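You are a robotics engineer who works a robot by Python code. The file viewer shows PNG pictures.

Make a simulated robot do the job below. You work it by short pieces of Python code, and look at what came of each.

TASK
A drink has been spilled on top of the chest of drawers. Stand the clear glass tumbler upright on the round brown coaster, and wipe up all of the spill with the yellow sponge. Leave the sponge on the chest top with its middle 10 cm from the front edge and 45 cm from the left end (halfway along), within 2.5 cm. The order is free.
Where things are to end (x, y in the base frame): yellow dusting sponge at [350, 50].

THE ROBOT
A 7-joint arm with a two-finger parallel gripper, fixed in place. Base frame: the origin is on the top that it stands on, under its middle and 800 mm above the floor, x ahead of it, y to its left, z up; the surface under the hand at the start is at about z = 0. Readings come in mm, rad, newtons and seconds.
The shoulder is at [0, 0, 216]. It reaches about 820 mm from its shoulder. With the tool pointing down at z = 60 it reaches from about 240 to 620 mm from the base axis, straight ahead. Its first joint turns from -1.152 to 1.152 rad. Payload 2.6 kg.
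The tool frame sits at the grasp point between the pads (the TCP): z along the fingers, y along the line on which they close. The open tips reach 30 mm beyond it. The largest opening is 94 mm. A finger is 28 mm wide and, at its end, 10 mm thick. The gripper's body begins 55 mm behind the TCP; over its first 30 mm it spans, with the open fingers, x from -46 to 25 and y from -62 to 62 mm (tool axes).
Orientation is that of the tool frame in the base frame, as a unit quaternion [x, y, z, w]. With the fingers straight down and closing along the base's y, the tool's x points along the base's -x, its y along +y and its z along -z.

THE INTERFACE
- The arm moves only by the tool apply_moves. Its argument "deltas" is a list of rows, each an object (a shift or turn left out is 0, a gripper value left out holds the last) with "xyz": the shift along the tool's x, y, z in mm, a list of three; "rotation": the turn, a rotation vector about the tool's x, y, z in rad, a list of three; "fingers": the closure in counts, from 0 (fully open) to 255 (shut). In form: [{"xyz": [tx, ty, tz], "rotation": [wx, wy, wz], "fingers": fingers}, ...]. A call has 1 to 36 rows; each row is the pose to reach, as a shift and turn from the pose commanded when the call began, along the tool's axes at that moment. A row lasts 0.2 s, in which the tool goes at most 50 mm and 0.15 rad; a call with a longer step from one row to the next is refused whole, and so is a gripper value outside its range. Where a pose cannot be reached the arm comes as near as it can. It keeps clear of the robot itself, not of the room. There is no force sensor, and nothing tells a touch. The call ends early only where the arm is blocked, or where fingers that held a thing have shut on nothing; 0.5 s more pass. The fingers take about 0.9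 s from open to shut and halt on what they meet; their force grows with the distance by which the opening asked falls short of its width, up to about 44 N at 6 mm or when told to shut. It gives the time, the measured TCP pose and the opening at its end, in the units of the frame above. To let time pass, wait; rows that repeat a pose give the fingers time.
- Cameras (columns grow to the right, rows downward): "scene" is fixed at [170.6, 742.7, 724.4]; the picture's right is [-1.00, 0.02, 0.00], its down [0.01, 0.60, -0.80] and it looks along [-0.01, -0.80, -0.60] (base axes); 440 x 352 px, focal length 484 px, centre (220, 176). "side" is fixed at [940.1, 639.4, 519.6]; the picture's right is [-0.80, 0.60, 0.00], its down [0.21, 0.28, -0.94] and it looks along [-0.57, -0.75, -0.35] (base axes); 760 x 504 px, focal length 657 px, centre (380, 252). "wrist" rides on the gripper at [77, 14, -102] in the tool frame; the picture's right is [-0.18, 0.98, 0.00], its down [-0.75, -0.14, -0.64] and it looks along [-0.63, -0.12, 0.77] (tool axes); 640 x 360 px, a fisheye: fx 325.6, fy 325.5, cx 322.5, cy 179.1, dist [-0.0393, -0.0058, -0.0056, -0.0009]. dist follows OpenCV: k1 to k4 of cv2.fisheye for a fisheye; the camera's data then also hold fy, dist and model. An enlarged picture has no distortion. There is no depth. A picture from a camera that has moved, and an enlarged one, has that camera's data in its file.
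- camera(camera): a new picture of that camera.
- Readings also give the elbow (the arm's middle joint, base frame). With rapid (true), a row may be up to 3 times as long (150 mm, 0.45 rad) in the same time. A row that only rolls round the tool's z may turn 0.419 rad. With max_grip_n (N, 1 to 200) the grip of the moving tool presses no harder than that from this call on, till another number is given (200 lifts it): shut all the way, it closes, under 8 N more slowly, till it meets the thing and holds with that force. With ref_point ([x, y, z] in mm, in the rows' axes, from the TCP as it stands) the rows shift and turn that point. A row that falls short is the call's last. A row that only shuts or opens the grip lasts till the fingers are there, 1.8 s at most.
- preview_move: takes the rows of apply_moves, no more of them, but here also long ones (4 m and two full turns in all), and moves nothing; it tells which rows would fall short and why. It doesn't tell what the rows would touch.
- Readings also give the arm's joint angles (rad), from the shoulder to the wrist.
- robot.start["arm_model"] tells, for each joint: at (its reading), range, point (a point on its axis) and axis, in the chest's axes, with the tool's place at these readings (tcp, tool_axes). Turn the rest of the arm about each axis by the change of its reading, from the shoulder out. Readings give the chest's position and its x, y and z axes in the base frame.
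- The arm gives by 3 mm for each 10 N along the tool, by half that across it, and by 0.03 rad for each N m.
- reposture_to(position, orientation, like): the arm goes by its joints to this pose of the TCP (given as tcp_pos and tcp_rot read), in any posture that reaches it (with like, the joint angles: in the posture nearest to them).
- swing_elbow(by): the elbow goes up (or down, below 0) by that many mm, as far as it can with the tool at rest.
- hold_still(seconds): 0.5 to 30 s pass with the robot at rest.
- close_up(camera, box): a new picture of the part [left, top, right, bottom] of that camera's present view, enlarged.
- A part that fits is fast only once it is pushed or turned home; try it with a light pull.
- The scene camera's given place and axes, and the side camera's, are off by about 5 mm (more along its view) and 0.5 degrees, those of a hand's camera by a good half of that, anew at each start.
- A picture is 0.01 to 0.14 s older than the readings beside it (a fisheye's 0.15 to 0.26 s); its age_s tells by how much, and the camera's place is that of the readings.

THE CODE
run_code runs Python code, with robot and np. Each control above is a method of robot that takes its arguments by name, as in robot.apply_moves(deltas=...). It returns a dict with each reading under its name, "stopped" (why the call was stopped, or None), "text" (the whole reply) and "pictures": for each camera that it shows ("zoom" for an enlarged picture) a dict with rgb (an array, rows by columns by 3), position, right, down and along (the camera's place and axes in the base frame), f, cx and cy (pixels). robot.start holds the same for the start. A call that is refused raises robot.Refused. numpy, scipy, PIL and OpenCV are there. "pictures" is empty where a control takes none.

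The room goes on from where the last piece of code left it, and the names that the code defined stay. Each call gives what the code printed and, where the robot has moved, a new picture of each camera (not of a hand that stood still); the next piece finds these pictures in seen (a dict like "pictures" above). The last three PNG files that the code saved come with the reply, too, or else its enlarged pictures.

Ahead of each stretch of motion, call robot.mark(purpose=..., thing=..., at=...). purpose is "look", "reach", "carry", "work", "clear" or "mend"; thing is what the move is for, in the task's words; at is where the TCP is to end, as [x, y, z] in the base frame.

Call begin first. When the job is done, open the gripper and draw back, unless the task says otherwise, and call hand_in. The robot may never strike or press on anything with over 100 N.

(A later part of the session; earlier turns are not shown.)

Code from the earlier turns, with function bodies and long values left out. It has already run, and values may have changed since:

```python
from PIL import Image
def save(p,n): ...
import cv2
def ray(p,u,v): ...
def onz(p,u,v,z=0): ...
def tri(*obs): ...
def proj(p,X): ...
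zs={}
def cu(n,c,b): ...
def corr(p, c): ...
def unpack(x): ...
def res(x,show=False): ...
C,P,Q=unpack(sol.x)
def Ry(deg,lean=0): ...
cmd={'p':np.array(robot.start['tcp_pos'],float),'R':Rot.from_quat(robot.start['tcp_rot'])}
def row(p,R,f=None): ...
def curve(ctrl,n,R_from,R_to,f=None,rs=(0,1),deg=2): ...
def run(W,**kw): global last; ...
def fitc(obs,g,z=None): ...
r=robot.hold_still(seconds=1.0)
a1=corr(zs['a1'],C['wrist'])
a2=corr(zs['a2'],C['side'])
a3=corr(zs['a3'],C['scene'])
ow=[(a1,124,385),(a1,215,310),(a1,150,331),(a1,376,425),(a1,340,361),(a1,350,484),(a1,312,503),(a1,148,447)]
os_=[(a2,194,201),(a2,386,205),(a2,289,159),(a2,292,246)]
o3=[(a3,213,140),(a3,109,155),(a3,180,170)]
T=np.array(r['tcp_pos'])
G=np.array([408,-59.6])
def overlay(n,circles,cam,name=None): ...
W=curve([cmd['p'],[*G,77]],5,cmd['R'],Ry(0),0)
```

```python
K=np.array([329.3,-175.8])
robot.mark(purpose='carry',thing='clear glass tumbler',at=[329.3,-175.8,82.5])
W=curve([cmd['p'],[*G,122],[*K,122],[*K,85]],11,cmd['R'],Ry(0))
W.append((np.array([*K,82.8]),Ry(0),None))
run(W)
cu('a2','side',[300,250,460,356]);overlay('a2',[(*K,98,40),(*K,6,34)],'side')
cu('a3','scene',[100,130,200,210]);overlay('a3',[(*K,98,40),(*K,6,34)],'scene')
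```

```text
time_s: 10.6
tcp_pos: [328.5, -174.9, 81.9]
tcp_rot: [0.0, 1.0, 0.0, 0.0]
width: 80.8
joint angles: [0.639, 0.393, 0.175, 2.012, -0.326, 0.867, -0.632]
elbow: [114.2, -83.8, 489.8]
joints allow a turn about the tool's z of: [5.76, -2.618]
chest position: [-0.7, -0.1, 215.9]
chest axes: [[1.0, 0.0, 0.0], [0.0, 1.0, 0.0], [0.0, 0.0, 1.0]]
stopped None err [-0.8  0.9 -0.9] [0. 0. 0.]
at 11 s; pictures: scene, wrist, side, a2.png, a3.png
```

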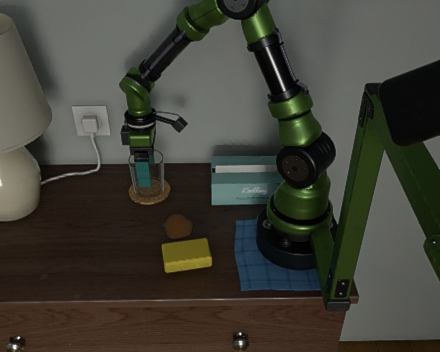

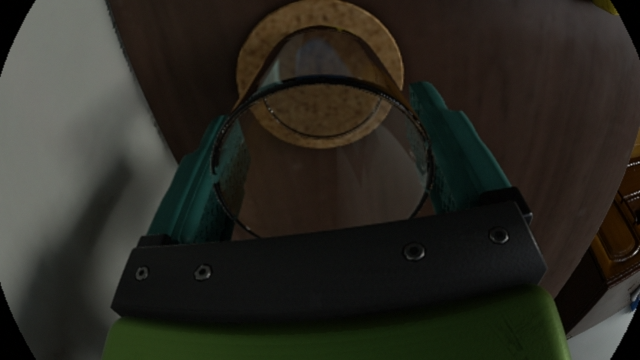

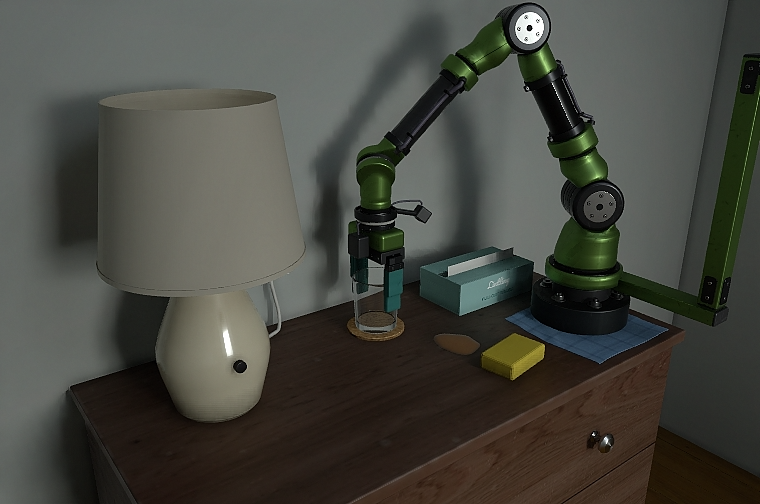

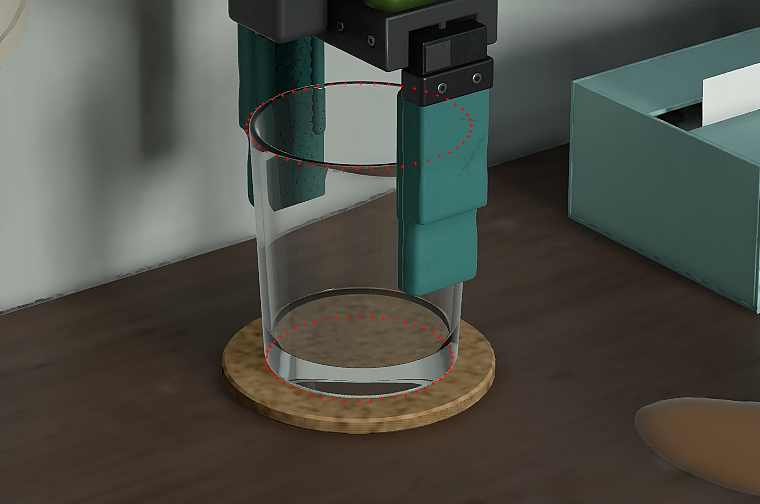

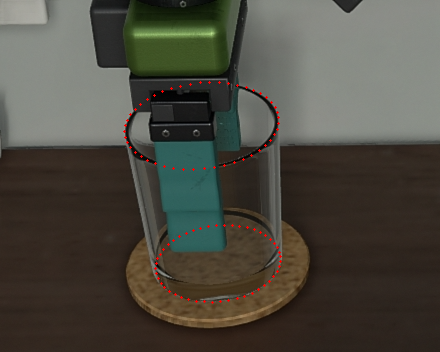

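```python
robot.mark(purpose='clear',thing='clear glass tumbler',at=[329.3,-175.8,150])
W=[(cmd['p'].copy(),cmd['R'],0)]+curve([cmd['p'],[*K,150]],4,cmd['R'],Ry(0),0)
run(W)
S=np.array([231.5,50.3])
robot.mark(purpose='reach',thing='yellow sponge',at=[231.5,50.3,39])
run(curve([cmd['p'],[315,-140,160],[*S,150],[*S,78]],10,cmd['R'],Ry(9.3),lambda u:25*u))
cu('a1','wrist',[170,0,470,240]);cu('a2','side',[410,280,590,400]);cu('a3','scene',[135,190,245,278])
```

```text
time_s: 12.4
tcp_pos: [328.1, -176.3, 150.6]
tcp_rot: [0.0, 1.0, 0.0, 0.0]
width: 94.1
joint angles: [0.649, 0.258, 0.182, 1.941, -0.358, 1.112, -0.74]
elbow: [88.5, -59.5, 506.6]
joints allow a turn about the tool's z of: [5.76, -2.443]
chest position: [-0.7, -0.1, 215.9]
chest axes: [[1.0, 0.0, 0.0], [0.0, 1.0, 0.0], [0.0, 0.0, 1.0]]
stopped None err [-1.2 -0.5  0.6] [0. 0. 0.]
time_s: 15.0
tcp_pos: [230.2, 51.2, 77.5]
tcp_rot: [-0.079, 0.997, -0.001, -0.002]
width: 83.9
joint angles: [0.283, 0.07, 0.51, 2.513, -0.236, 0.66, -0.045]
elbow: [48.3, 1.8, 525.3]
joints allow a turn about the tool's z of: [2.967, -3.316]
chest position: [-0.7, -0.1, 215.9]
chest axes: [[1.0, 0.0, 0.0], [0.0, 1.0, 0.0], [0.0, 0.0, 1.0]]
stopped None err [-1.3  0.9 -0.5] [-0.13  0.22 -0.24]
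at 15 s; pictures: scene, wrist, side, a1.png, a2.png, a3.png
```

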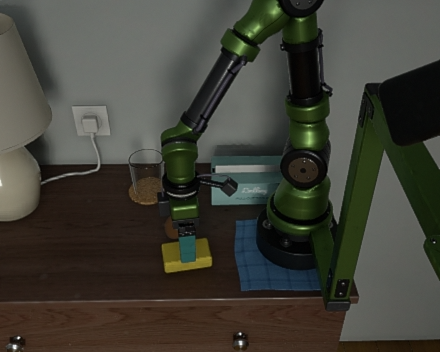

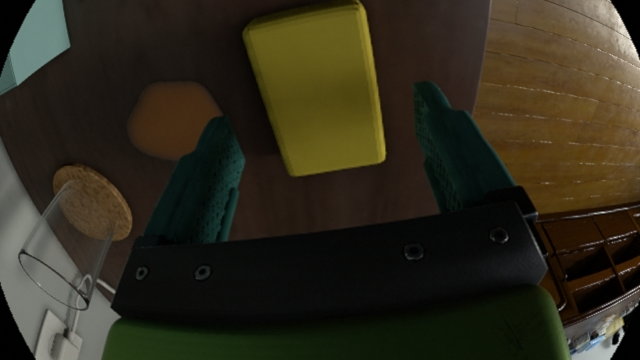

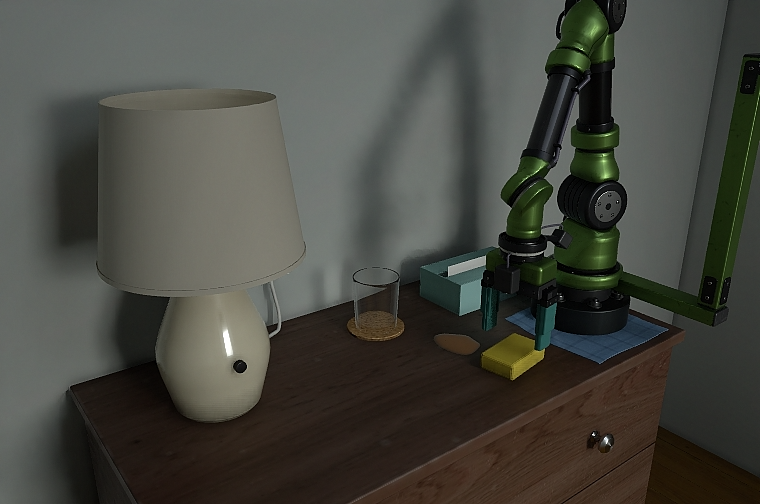

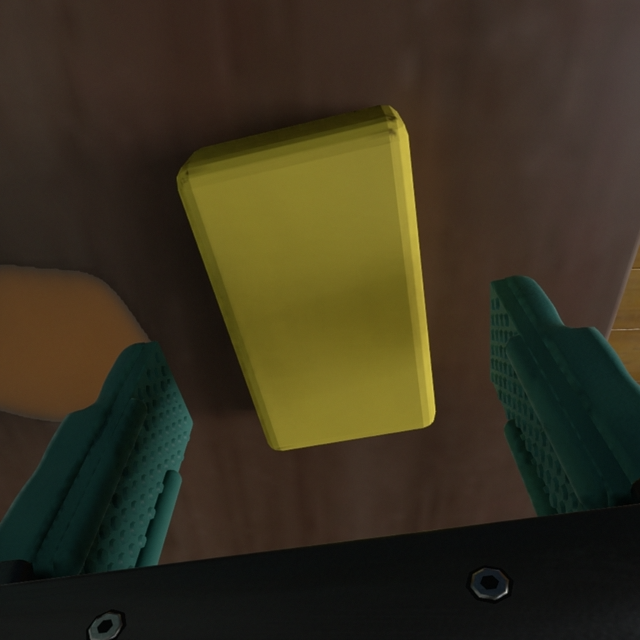

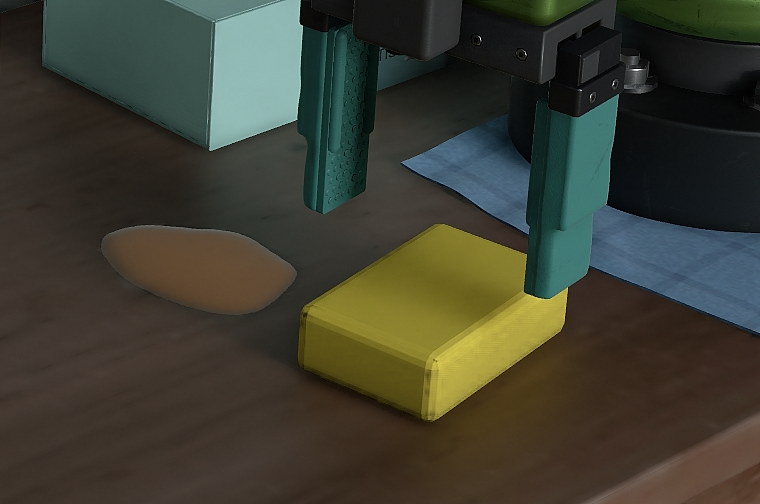

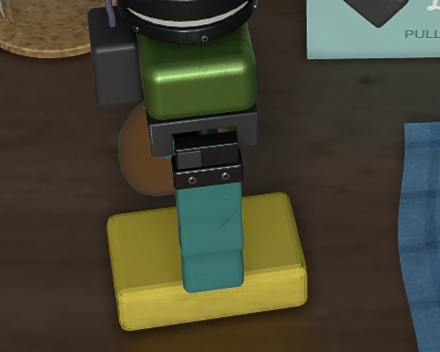

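```python
a1=corr(zs['a1'],C['wrist'])
print([onz(a1,u,v,28) for u,v in [(178,180),(405,120),(436,426),(273,452)]])
W=curve([cmd['p'],[233,50.2,39.5]],4,cmd['R'],Ry(9.3),25)
W.append((W[-1][0],W[-1][1],255))
run(W,max_grip_n=25)
cu('a1','wrist',[170,0,470,240]);cu('a2','side',[410,280,590,400]);cu('a3','scene',[135,190,245,278])
```

```text
[array([190.79,  16.14,  28.  ]), array([179.54,  72.24,  28.  ]), array([270.35,  88.26,  28.  ]), array([280.08,  31.63,  28.  ])]
time_s: 20.0
tcp_pos: [231.4, 51.5, 39.0]
tcp_rot: [-0.079, 0.997, -0.001, -0.002]
width: 24.0
joint angles: [0.209, 0.227, 0.447, 2.534, -0.368, 0.482, 0.175]
elbow: [96.0, -6.1, 513.7]
joints allow a turn about the tool's z of: [3.665, -3.84]
chest position: [-0.7, -0.1, 215.9]
chest axes: [[1.0, 0.0, 0.0], [0.0, 1.0, 0.0], [0.0, 0.0, 1.0]]
stopped None err [-1.6  1.3 -0.5] [-0.13  0.22 -0.24]
at 20 s; pictures: scene, wrist, side, a1.png, a2.png, a3.png
```

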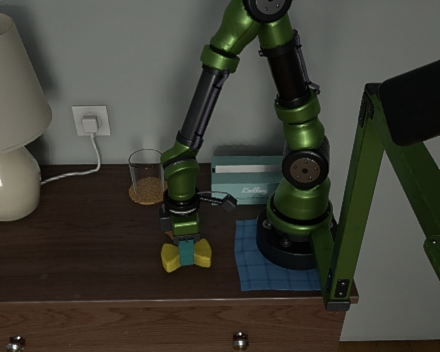

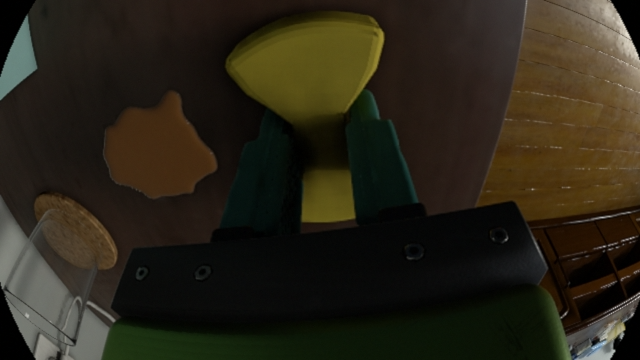

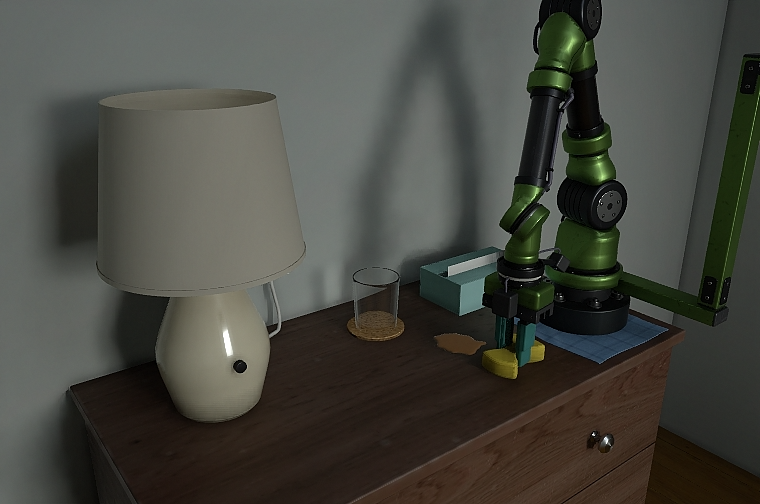

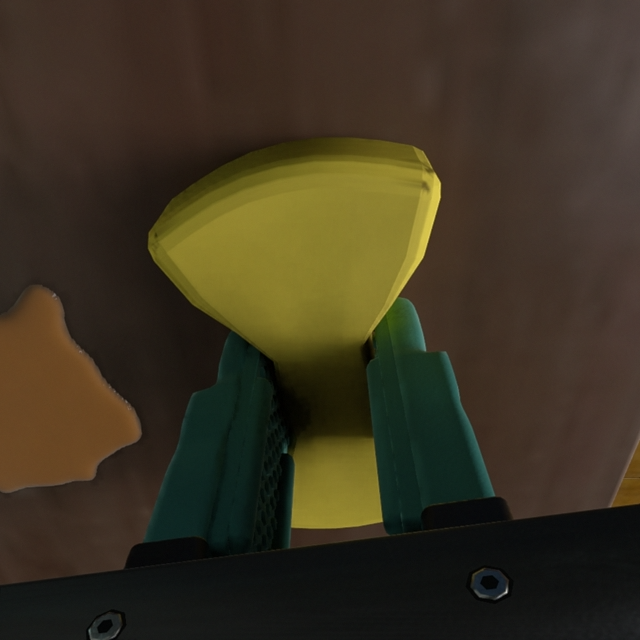

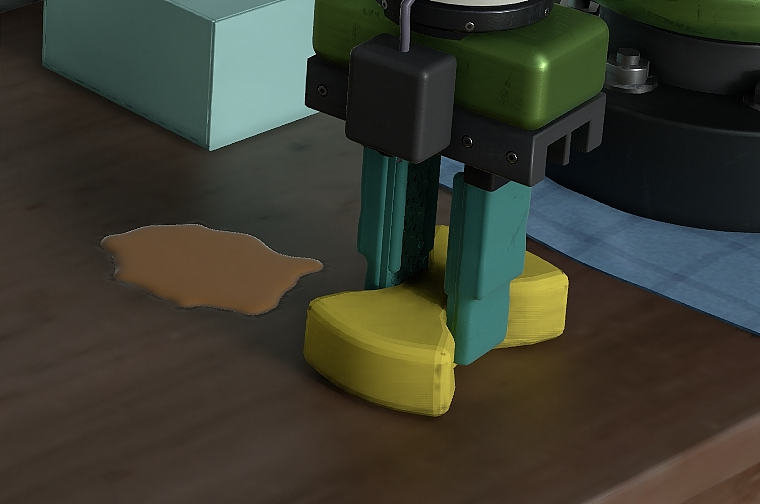

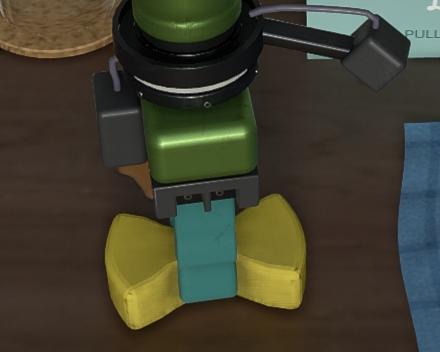

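```python
def top(n,cam,x0=170,x1=400,y0=-200,y1=100,s=3,z=0,gain=1.8,name=None):
    p=corr(zs[n],C[cam])
    xs=np.arange(x0,x1,1/s);ys=np.arange(y0,y1,1/s);Y,X=np.meshgrid(ys,xs)
    uv=proj(p,np.c_[X.ravel(),Y.ravel(),np.full(X.size,z)]).astype(np.float32).reshape(*X.shape,2)
    im=cv2.remap(zs[n]['rgb'],uv[...,0],uv[...,1],cv2.INTER_LINEAR)
    out=np.clip(im*gain,0,255).astype(np.uint8)
    for x in range(int(np.ceil(x0/20))*20,x1,20):
        cv2.putText(out,str(x),(0,int((x-x0)*s)+4),0,.4,(255,255,255))
        for y in range(int(np.ceil(y0/20))*20,y1,20):
            cv2.circle(out,(int((y-y0)*s),int((x-x0)*s)),1,(0,255,255),-1);cv2.putText(out,str(y),(int((y-y0)*s)-12,10),0,.4,(255,255,255))
    Image.fromarray(out).save(name or n+'_top.png');return im
cu('s1','wrist',[60,50,260,230]);cu('s2','side',[400,300,520,380])
top('s1','wrist');top('s2','side');
```

```text
at 20 s; pictures: s2.png, s1_top.png, s2_top.png
```

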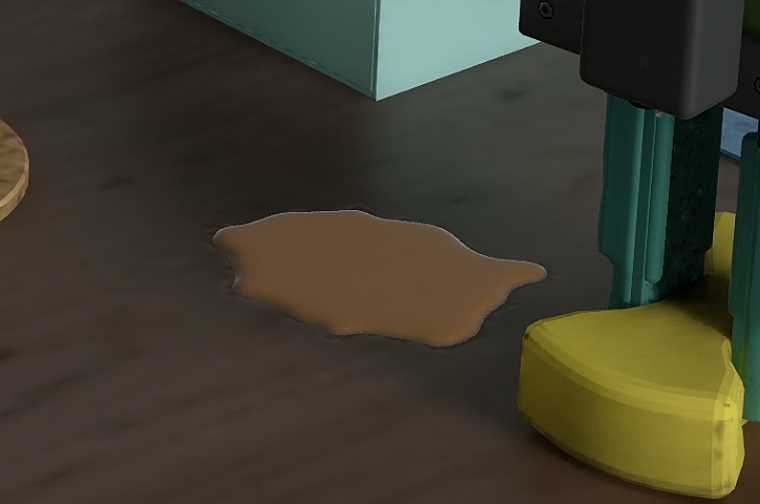

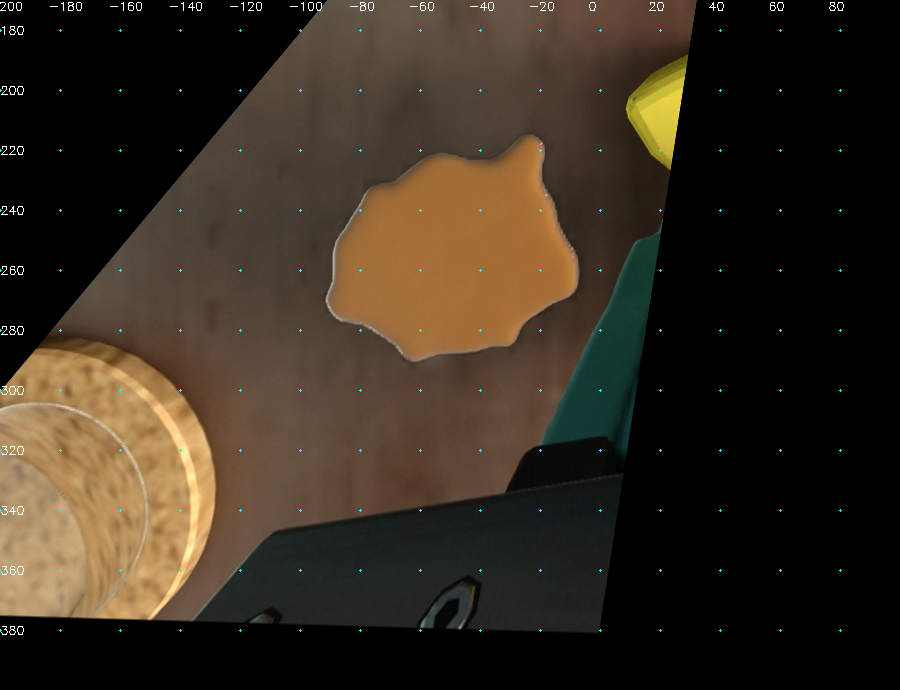

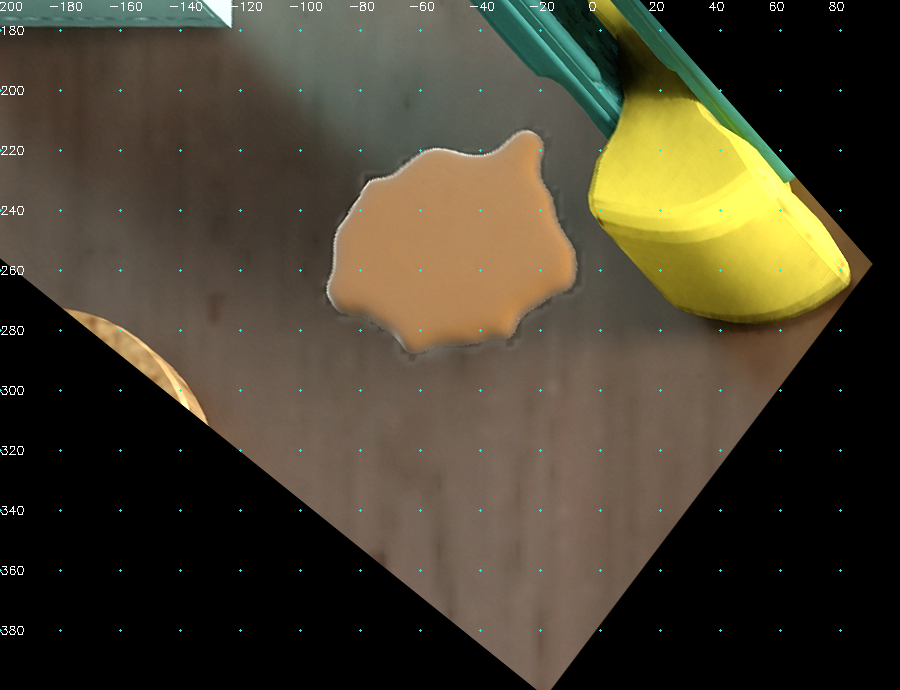

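```python
cmd['p']=np.array([231.6,51.2,39.0])
robot.mark(purpose='work',thing='spill, with the yellow sponge',at=[251,-40,36.5])
W=curve([cmd['p'],[251,44,39],[251,24,36.5]],5,cmd['R'],Ry(0),130)
W+=[(np.array([251,y,36.5]),Ry(0),130) for y in np.linspace(24,-40,11)[1:]]
run(W)
cu('s1','wrist',[100,0,540,250]);cu('s2','side',[385,285,535,385]);cu('s3','scene',[125,180,235,268])
```

```text
time_s: 23.4
tcp_pos: [251.8, -40.5, 35.6]
tcp_rot: [0.0, 1.0, 0.004, 0.002]
width: 47.2
joint angles: [0.49, 0.269, 0.344, 2.475, -0.33, 0.487, -0.093]
elbow: [99.8, -43.7, 505.5]
joints allow a turn about the tool's z of: [5.585, -3.316]
chest position: [-0.7, -0.1, 215.9]
chest axes: [[1.0, 0.0, 0.0], [0.0, 1.0, 0.0], [0.0, 0.0, 1.0]]
stopped None err [ 0.8 -0.5 -0.9] [ 0.46 -0.23  0.  ]
at 23 s; pictures: scene, wrist, side, s1.png, s2.png, s3.png
```

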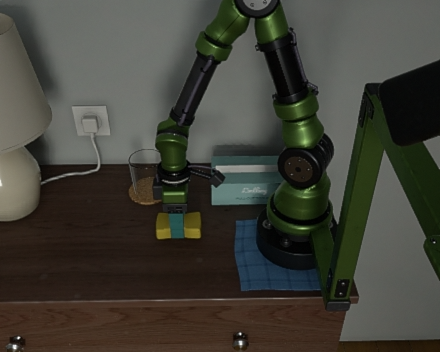

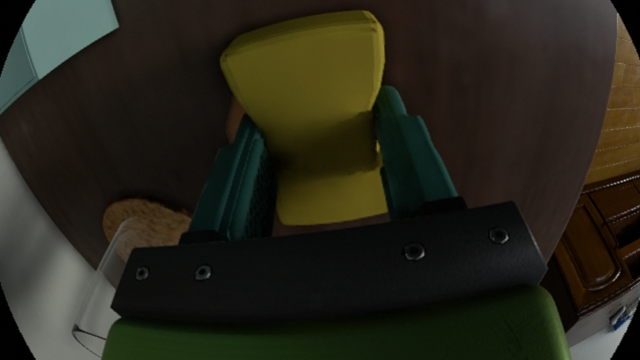

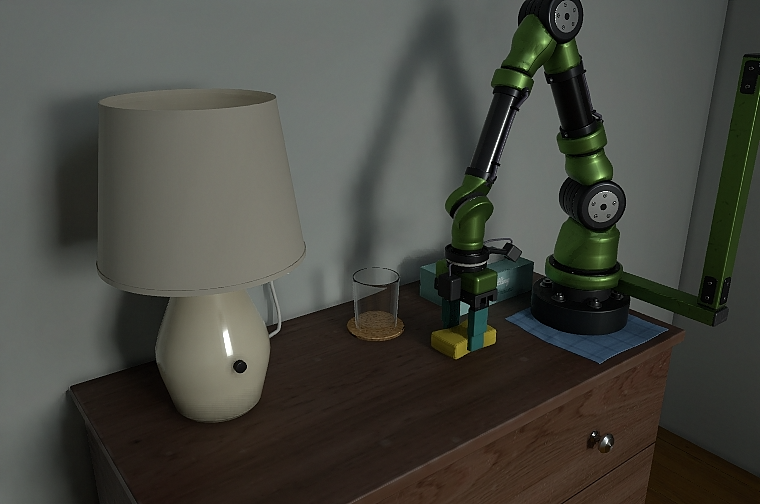

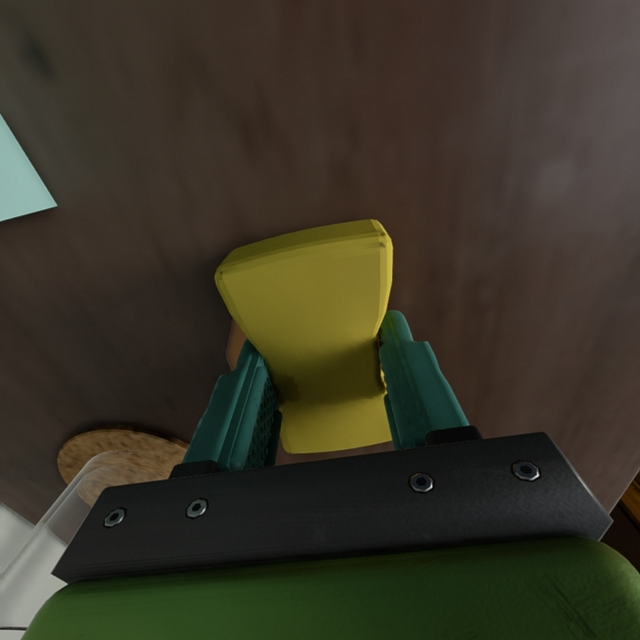

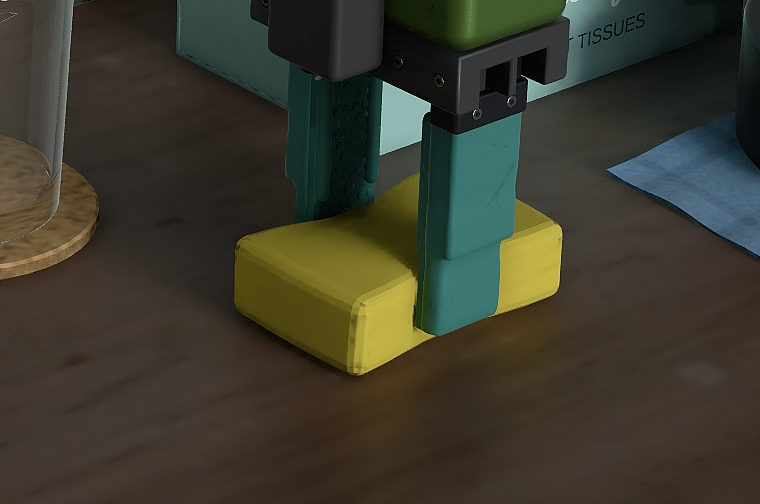

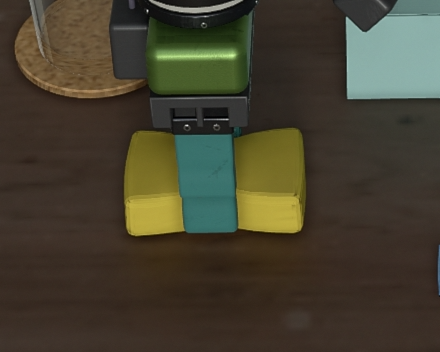

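```python
print(onz(corr(zs['s1'],C['wrist']),226,352),onz(corr(zs['s1'],C['wrist']),233,320))
ys=list(np.linspace(-40,-90,9)[1:])+[-93,-91]+list(np.linspace(-85,26,17))+[29]
run([(np.array([250.5,y,36.5]),Ry(0),130) for y in ys])
cu('s1','wrist',[40,30,280,250]);cu('s2','side',[385,285,535,385]);cu('s3','scene',[125,180,235,268]);top('s1','wrist');
```

```text
[247.48 -88.     0.  ] [232.4  -78.57   0.  ]
time_s: 29.2
tcp_pos: [251.1, 28.2, 38.3]
tcp_rot: [-0.001, 1.0, 0.0, 0.001]
width: 47.2
joint angles: [0.264, 0.265, 0.398, 2.478, -0.375, 0.494, 0.223]
elbow: [104.3, -18.0, 508.9]
joints allow a turn about the tool's z of: [3.84, -3.84]
chest position: [-0.7, -0.1, 215.9]
chest axes: [[1.0, 0.0, 0.0], [0.0, 1.0, 0.0], [0.0, 0.0, 1.0]]
stopped None err [ 0.6 -0.8  1.8] [ 0.   -0.11  0.11]
at 29 s; pictures: scene, wrist, side, s2.png, s3.png, s1_top.png
```

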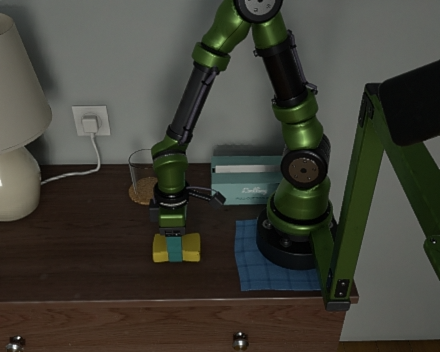

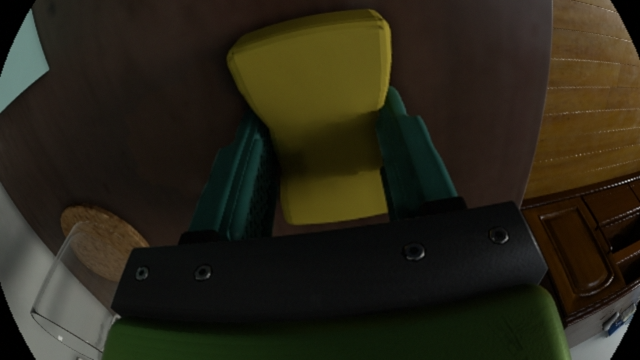

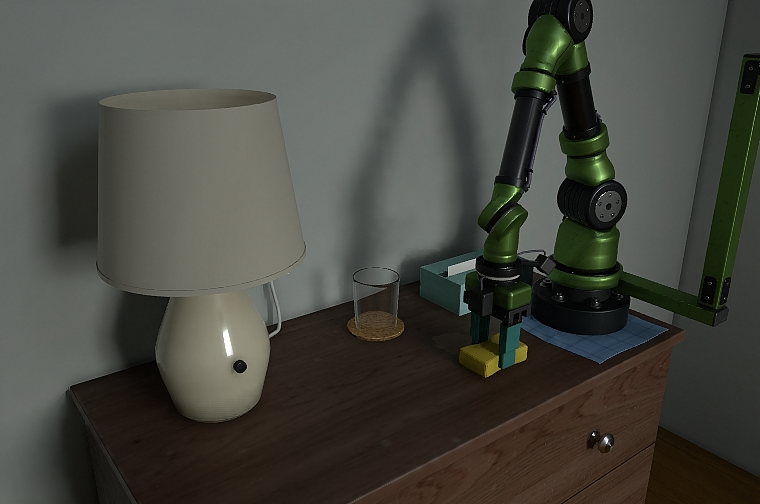

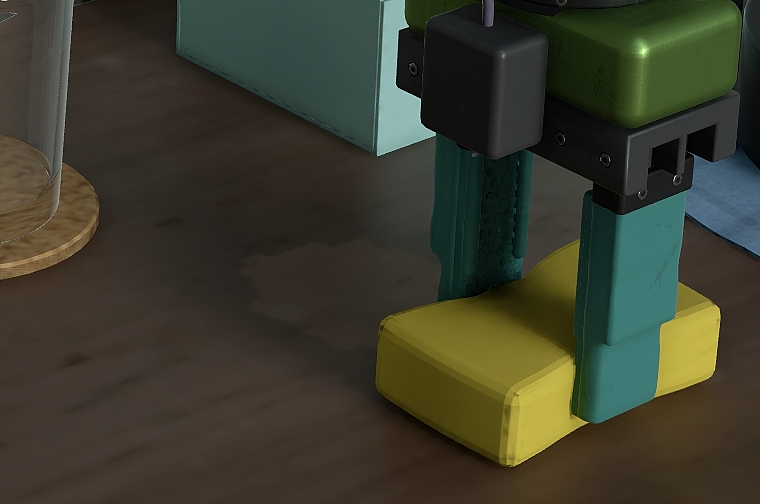

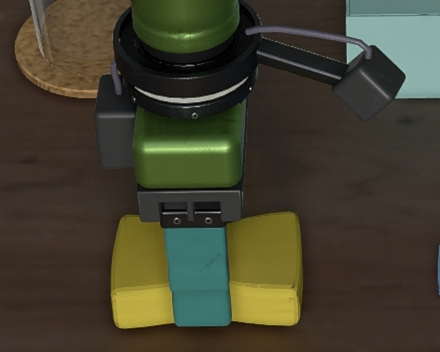

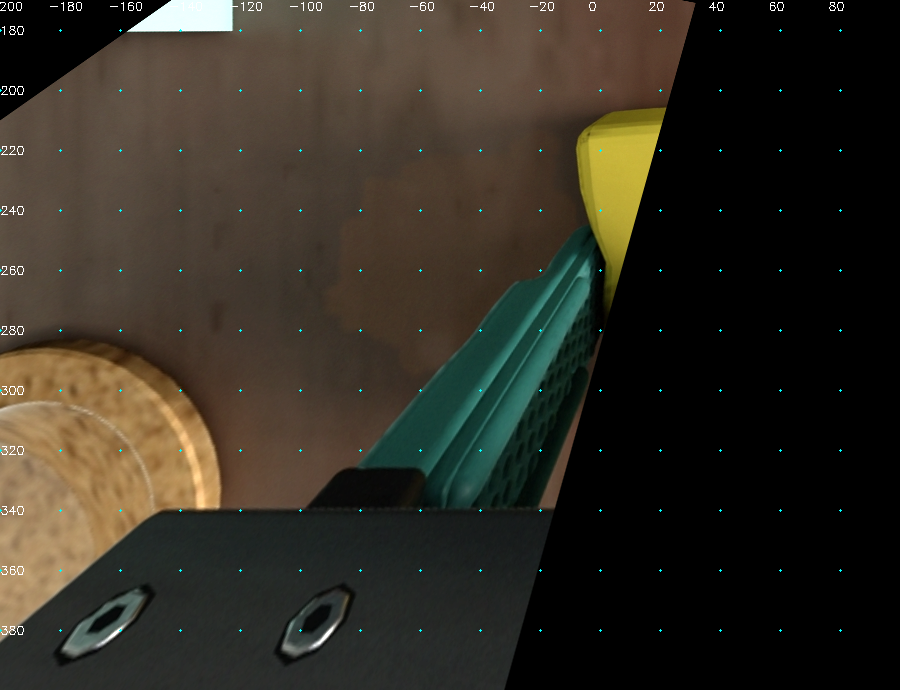

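```python
def enh(n,cam,name):
    im=top(n,cam,x0=180,x1=330,y0=-150,y1=70,s=4).astype(np.float32)
    b=cv2.GaussianBlur(im,(0,0),3)
    q=(b[...,0]-b[...,2])/(b.sum(2)/3+1)
    Image.fromarray(np.clip((q-0.1)/0.55*255,0,255).astype(np.uint8)).save(name);return q
q0=enh('s2','side','e0.png');qw0=enh('s1','wrist','ew0.png')
robot.mark(purpose='work',thing='spill, with the yellow sponge',at=[251,29,34.5])
n=28
W=[]
for i in range(1,n+1):
    y=29-(29+93)*(1-np.cos(2*np.pi*i/n))/2
    W.append((np.array([250.5+3*np.sin(2*np.pi*i/n),y,34.5]),Ry(0),130))
run(W)
cu('s1','wrist',[40,30,280,250]);cu('s2','side',[385,285,535,385])
q1=enh('s2','side','e1.png');qw1=enh('s1','wrist','ew1.png')
Image.fromarray(np.vstack([np.hstack([np.array(Image.open(a)) for a in r]) for r in (('e0.png','e1.png'),('ew0.png','ew1.png'))])).resize((1100,750)).save('cmp.png')
save(zs['s2'],'s2.png');top('s1','wrist');
```

```text
time_s: 35.1
tcp_pos: [250.6, 27.4, 35.1]
tcp_rot: [-0.001, 1.0, 0.0, 0.001]
width: 47.2
joint angles: [0.237, 0.267, 0.37, 2.484, -0.361, 0.483, 0.218]
elbow: [106.4, -15.0, 509.2]
joints allow a turn about the tool's z of: [3.84, -3.84]
chest position: [-0.7, -0.1, 215.9]
chest axes: [[1.0, 0.0, 0.0], [0.0, 1.0, 0.0], [0.0, 0.0, 1.0]]
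stopped None err [ 0.1 -1.6  0.6] [ 0.   -0.11  0.11]
at 35 s; pictures: scene, wrist, side, cmp.png, s2.png, s1_top.png
```

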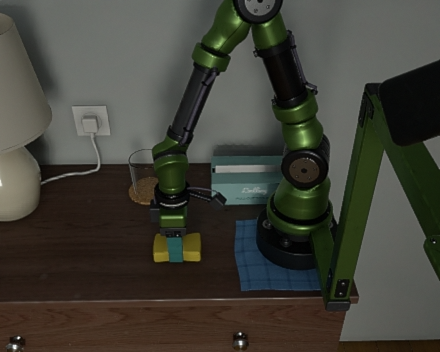

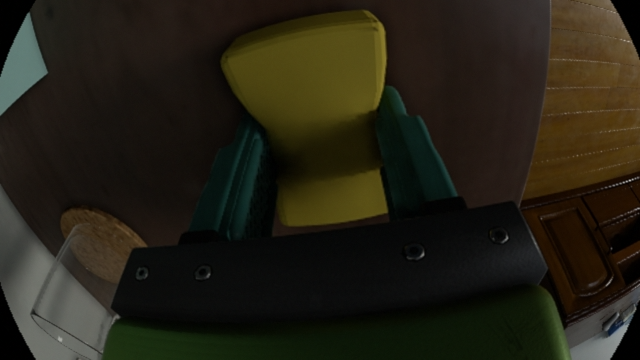

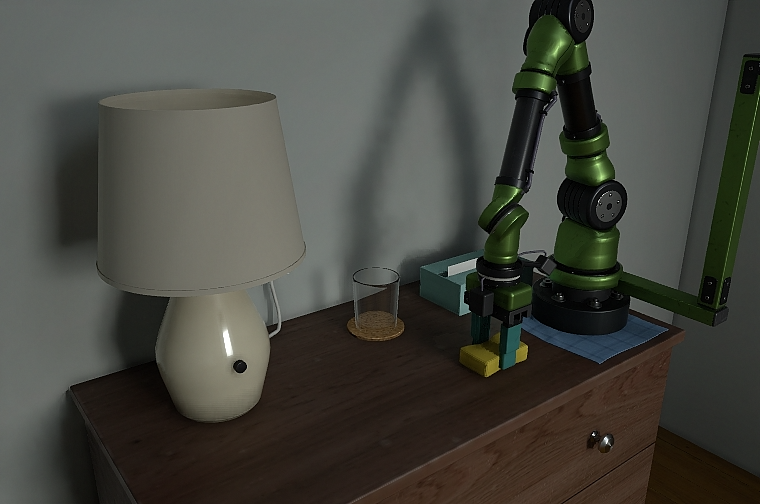

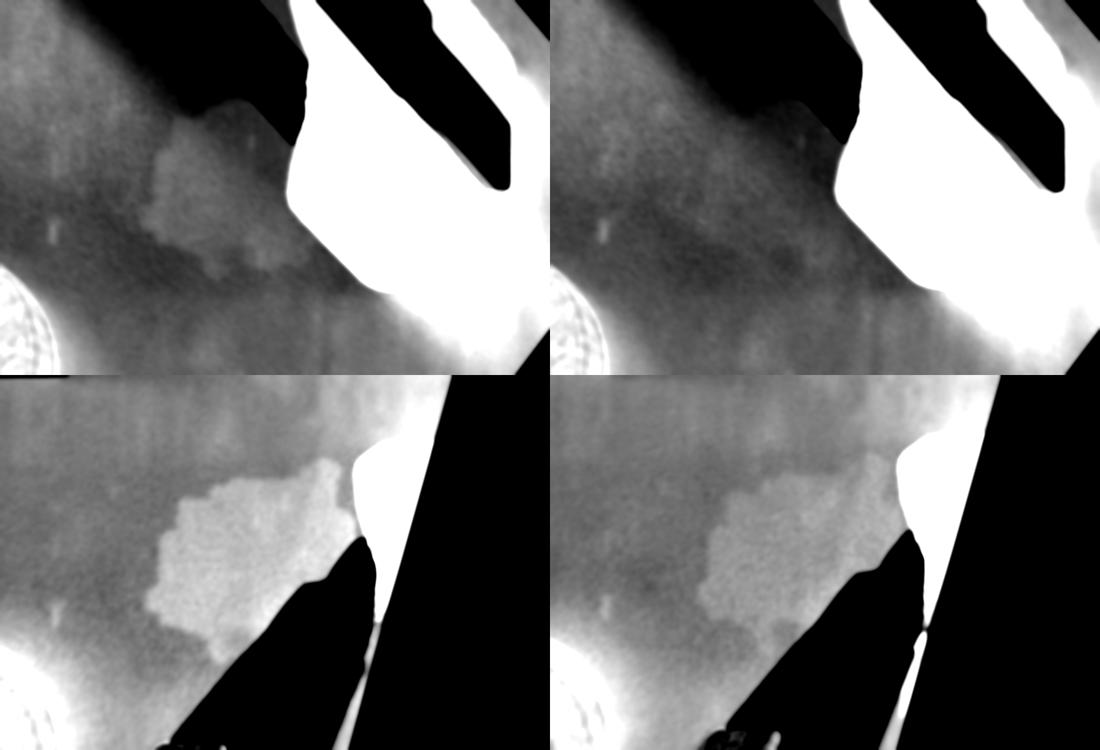

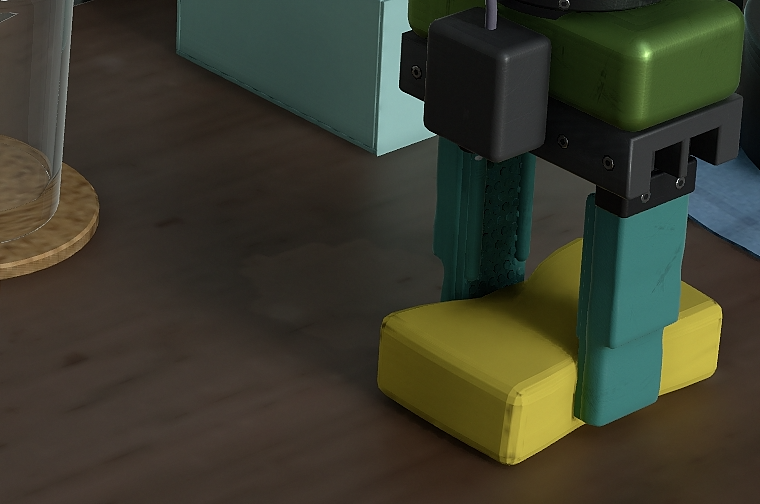

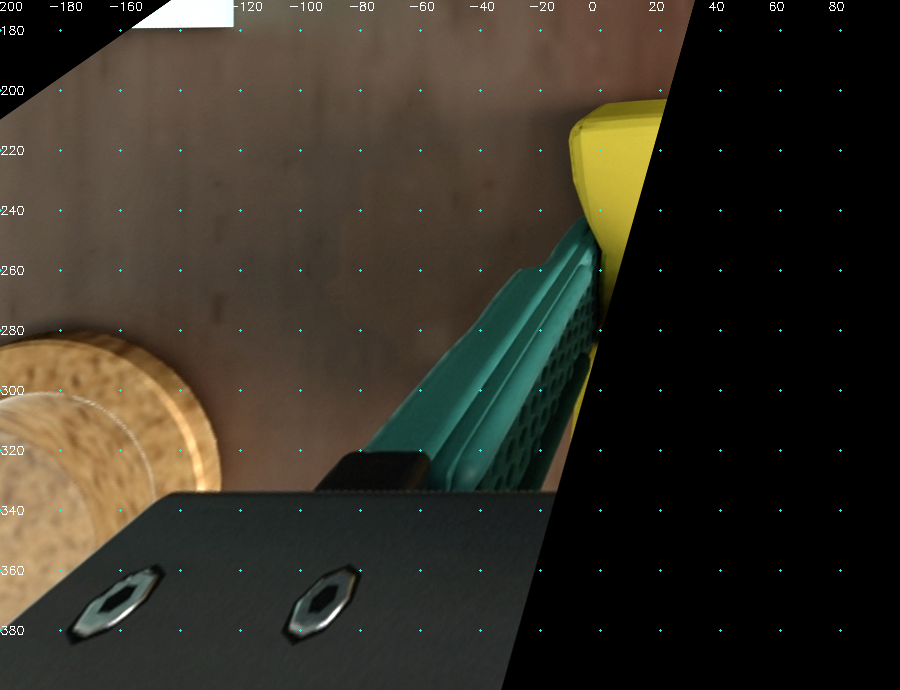

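```python
def level(q):
    f=lambda x0,x1,y0,y1:q[(x0-180)*4:(x1-180)*4,(y0+150)*4:(y1+150)*4].mean()
    return round(float(f(245,270,-80,-60)-f(245,270,-118,-100)),3)
def strokes(keys,ns,z=34.3,x=251):
    W=[]
    for a,b,n in zip(keys[:-1],keys[1:],ns):
        for i in range(1,n+1):
            W.append((np.array([x+3*np.sin(np.pi*i/n)*np.sign(a-b),a+(b-a)*(1-np.cos(np.pi*i/n))/2,z]),Ry(0),130))
    return W
run(strokes([29,-93,5,-93,29],[10,8,8,10]))
cu('s1','wrist',[40,30,280,250]);cu('s2','side',[385,285,535,385])
q2=enh('s2','side','e2.png');qw2=enh('s1','wrist','ew2.png')
print([level(q) for q in (qw0,qw1,qw2)],[level(q) for q in (q0,q1,q2)])
Image.fromarray(np.vstack([np.hstack([np.array(Image.open(a)) for a in r]) for r in (('e1.png','e2.png'),('ew1.png','ew2.png'))])).resize((1100,750)).save('cmp.png')
save(zs['s2'],'s2.png');top('s1','wrist');
```

```text
time_s: 42.6
tcp_pos: [251.1, 27.5, 34.7]
tcp_rot: [0.0, 1.0, -0.001, 0.0]
width: 47.2
joint angles: [0.234, 0.272, 0.367, 2.48, -0.367, 0.483, 0.223]
elbow: [107.9, -15.8, 505.2]
joints allow a turn about the tool's z of: [3.84, -3.84]
chest position: [-0.7, -0.1, 215.9]
chest axes: [[1.0, 0.0, 0.0], [0.0, 1.0, 0.0], [0.0, 0.0, 1.0]]
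stopped None err [ 0.1 -1.5  0.4] [-0.11  0.    0.  ]
[0.191, 0.103, 0.046] [0.067, 0.007, -0.022]
at 43 s; pictures: scene, wrist, side, cmp.png, s2.png, s1_top.png
```

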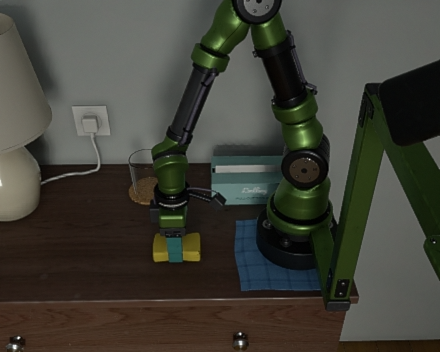

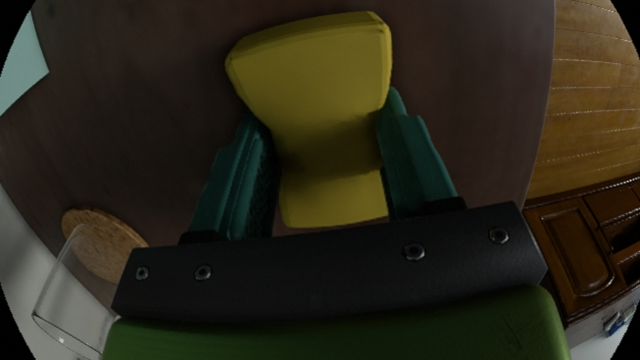

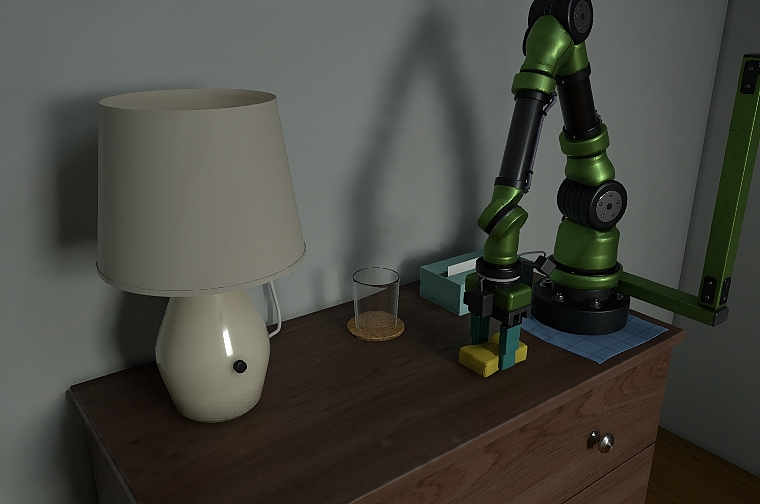

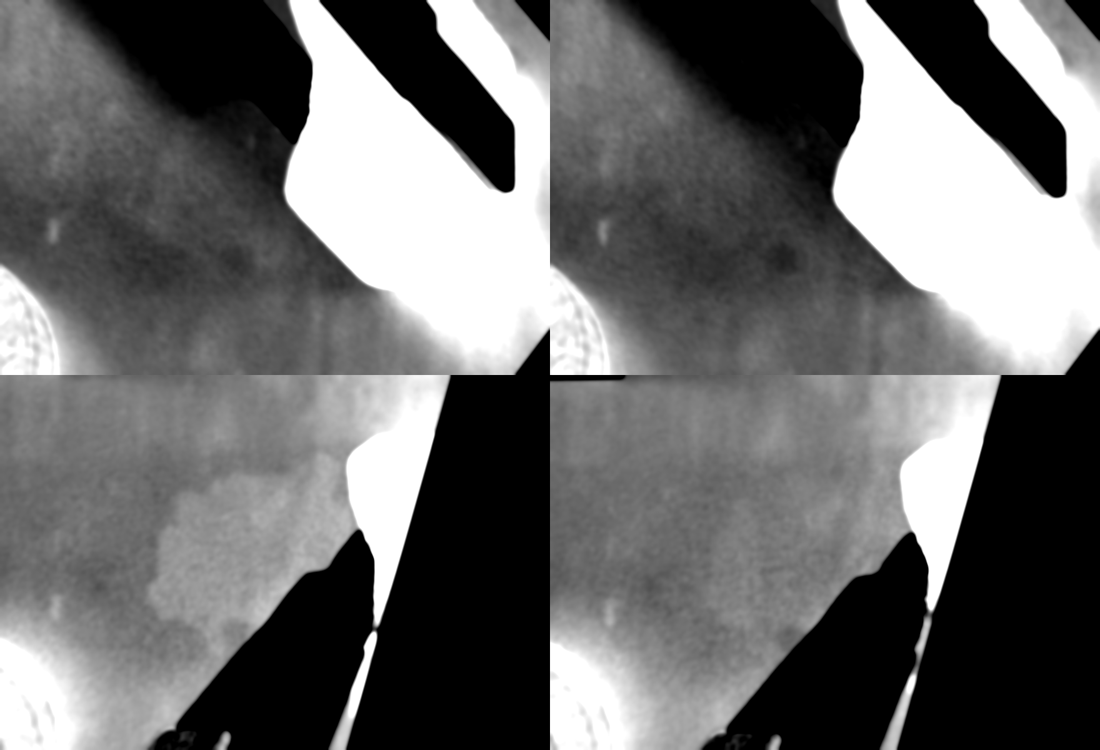

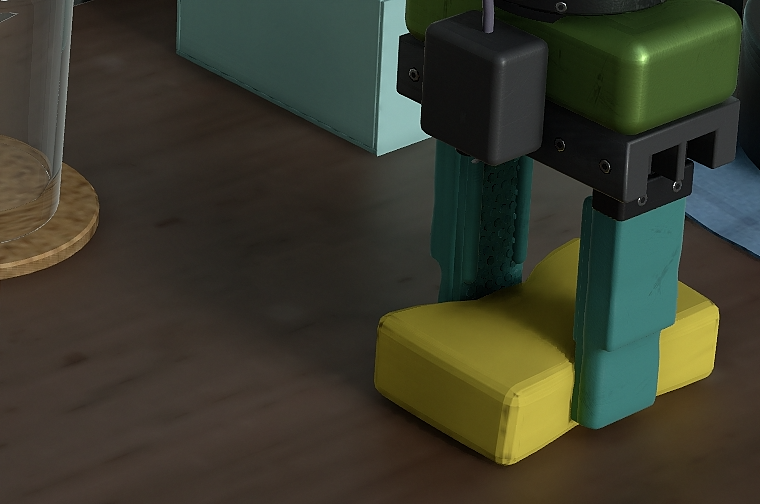

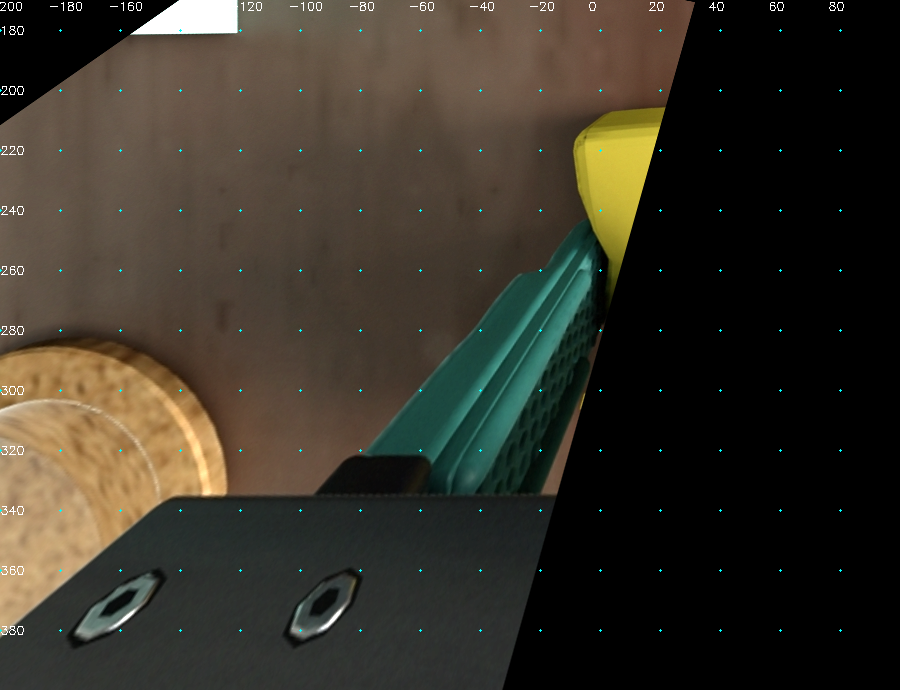

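```python
run(strokes([29,-96,5,-96,29],[10,8,8,10]))
cu('s1','wrist',[40,30,280,250]);cu('s2','side',[385,285,535,385])
q3=enh('s2','side','e3.png');qw3=enh('s1','wrist','ew3.png')
print([level(q) for q in (qw0,qw1,qw2,qw3)],[level(q) for q in (q0,q1,q2,q3)])
Image.fromarray(np.vstack([np.hstack([np.array(Image.open(a)) for a in r]) for r in (('e2.png','e3.png'),('ew2.png','ew3.png'))])).resize((1100,750)).save('cmp.png')
save(zs['s2'],'s2.png');top('s1','wrist');
```

```text
time_s: 50.1
tcp_pos: [250.2, 29.2, 36.6]
tcp_rot: [-0.001, 1.0, -0.001, 0.0]
width: 47.2
joint angles: [0.236, 0.269, 0.368, 2.482, -0.363, 0.485, 0.218]
elbow: [105.0, -15.5, 508.3]
joints allow a turn about the tool's z of: [3.84, -3.84]
chest position: [-0.7, -0.1, 215.9]
chest axes: [[1.0, 0.0, 0.0], [0.0, 1.0, 0.0], [0.0, 0.0, 1.0]]
stopped None err [-0.8  0.2  2.3] [-0.11  0.    0.11]
[0.191, 0.103, 0.046, 0.019] [0.067, 0.007, -0.022, -0.035]
at 50 s; pictures: scene, wrist, side, cmp.png, s2.png, s1_top.png
```

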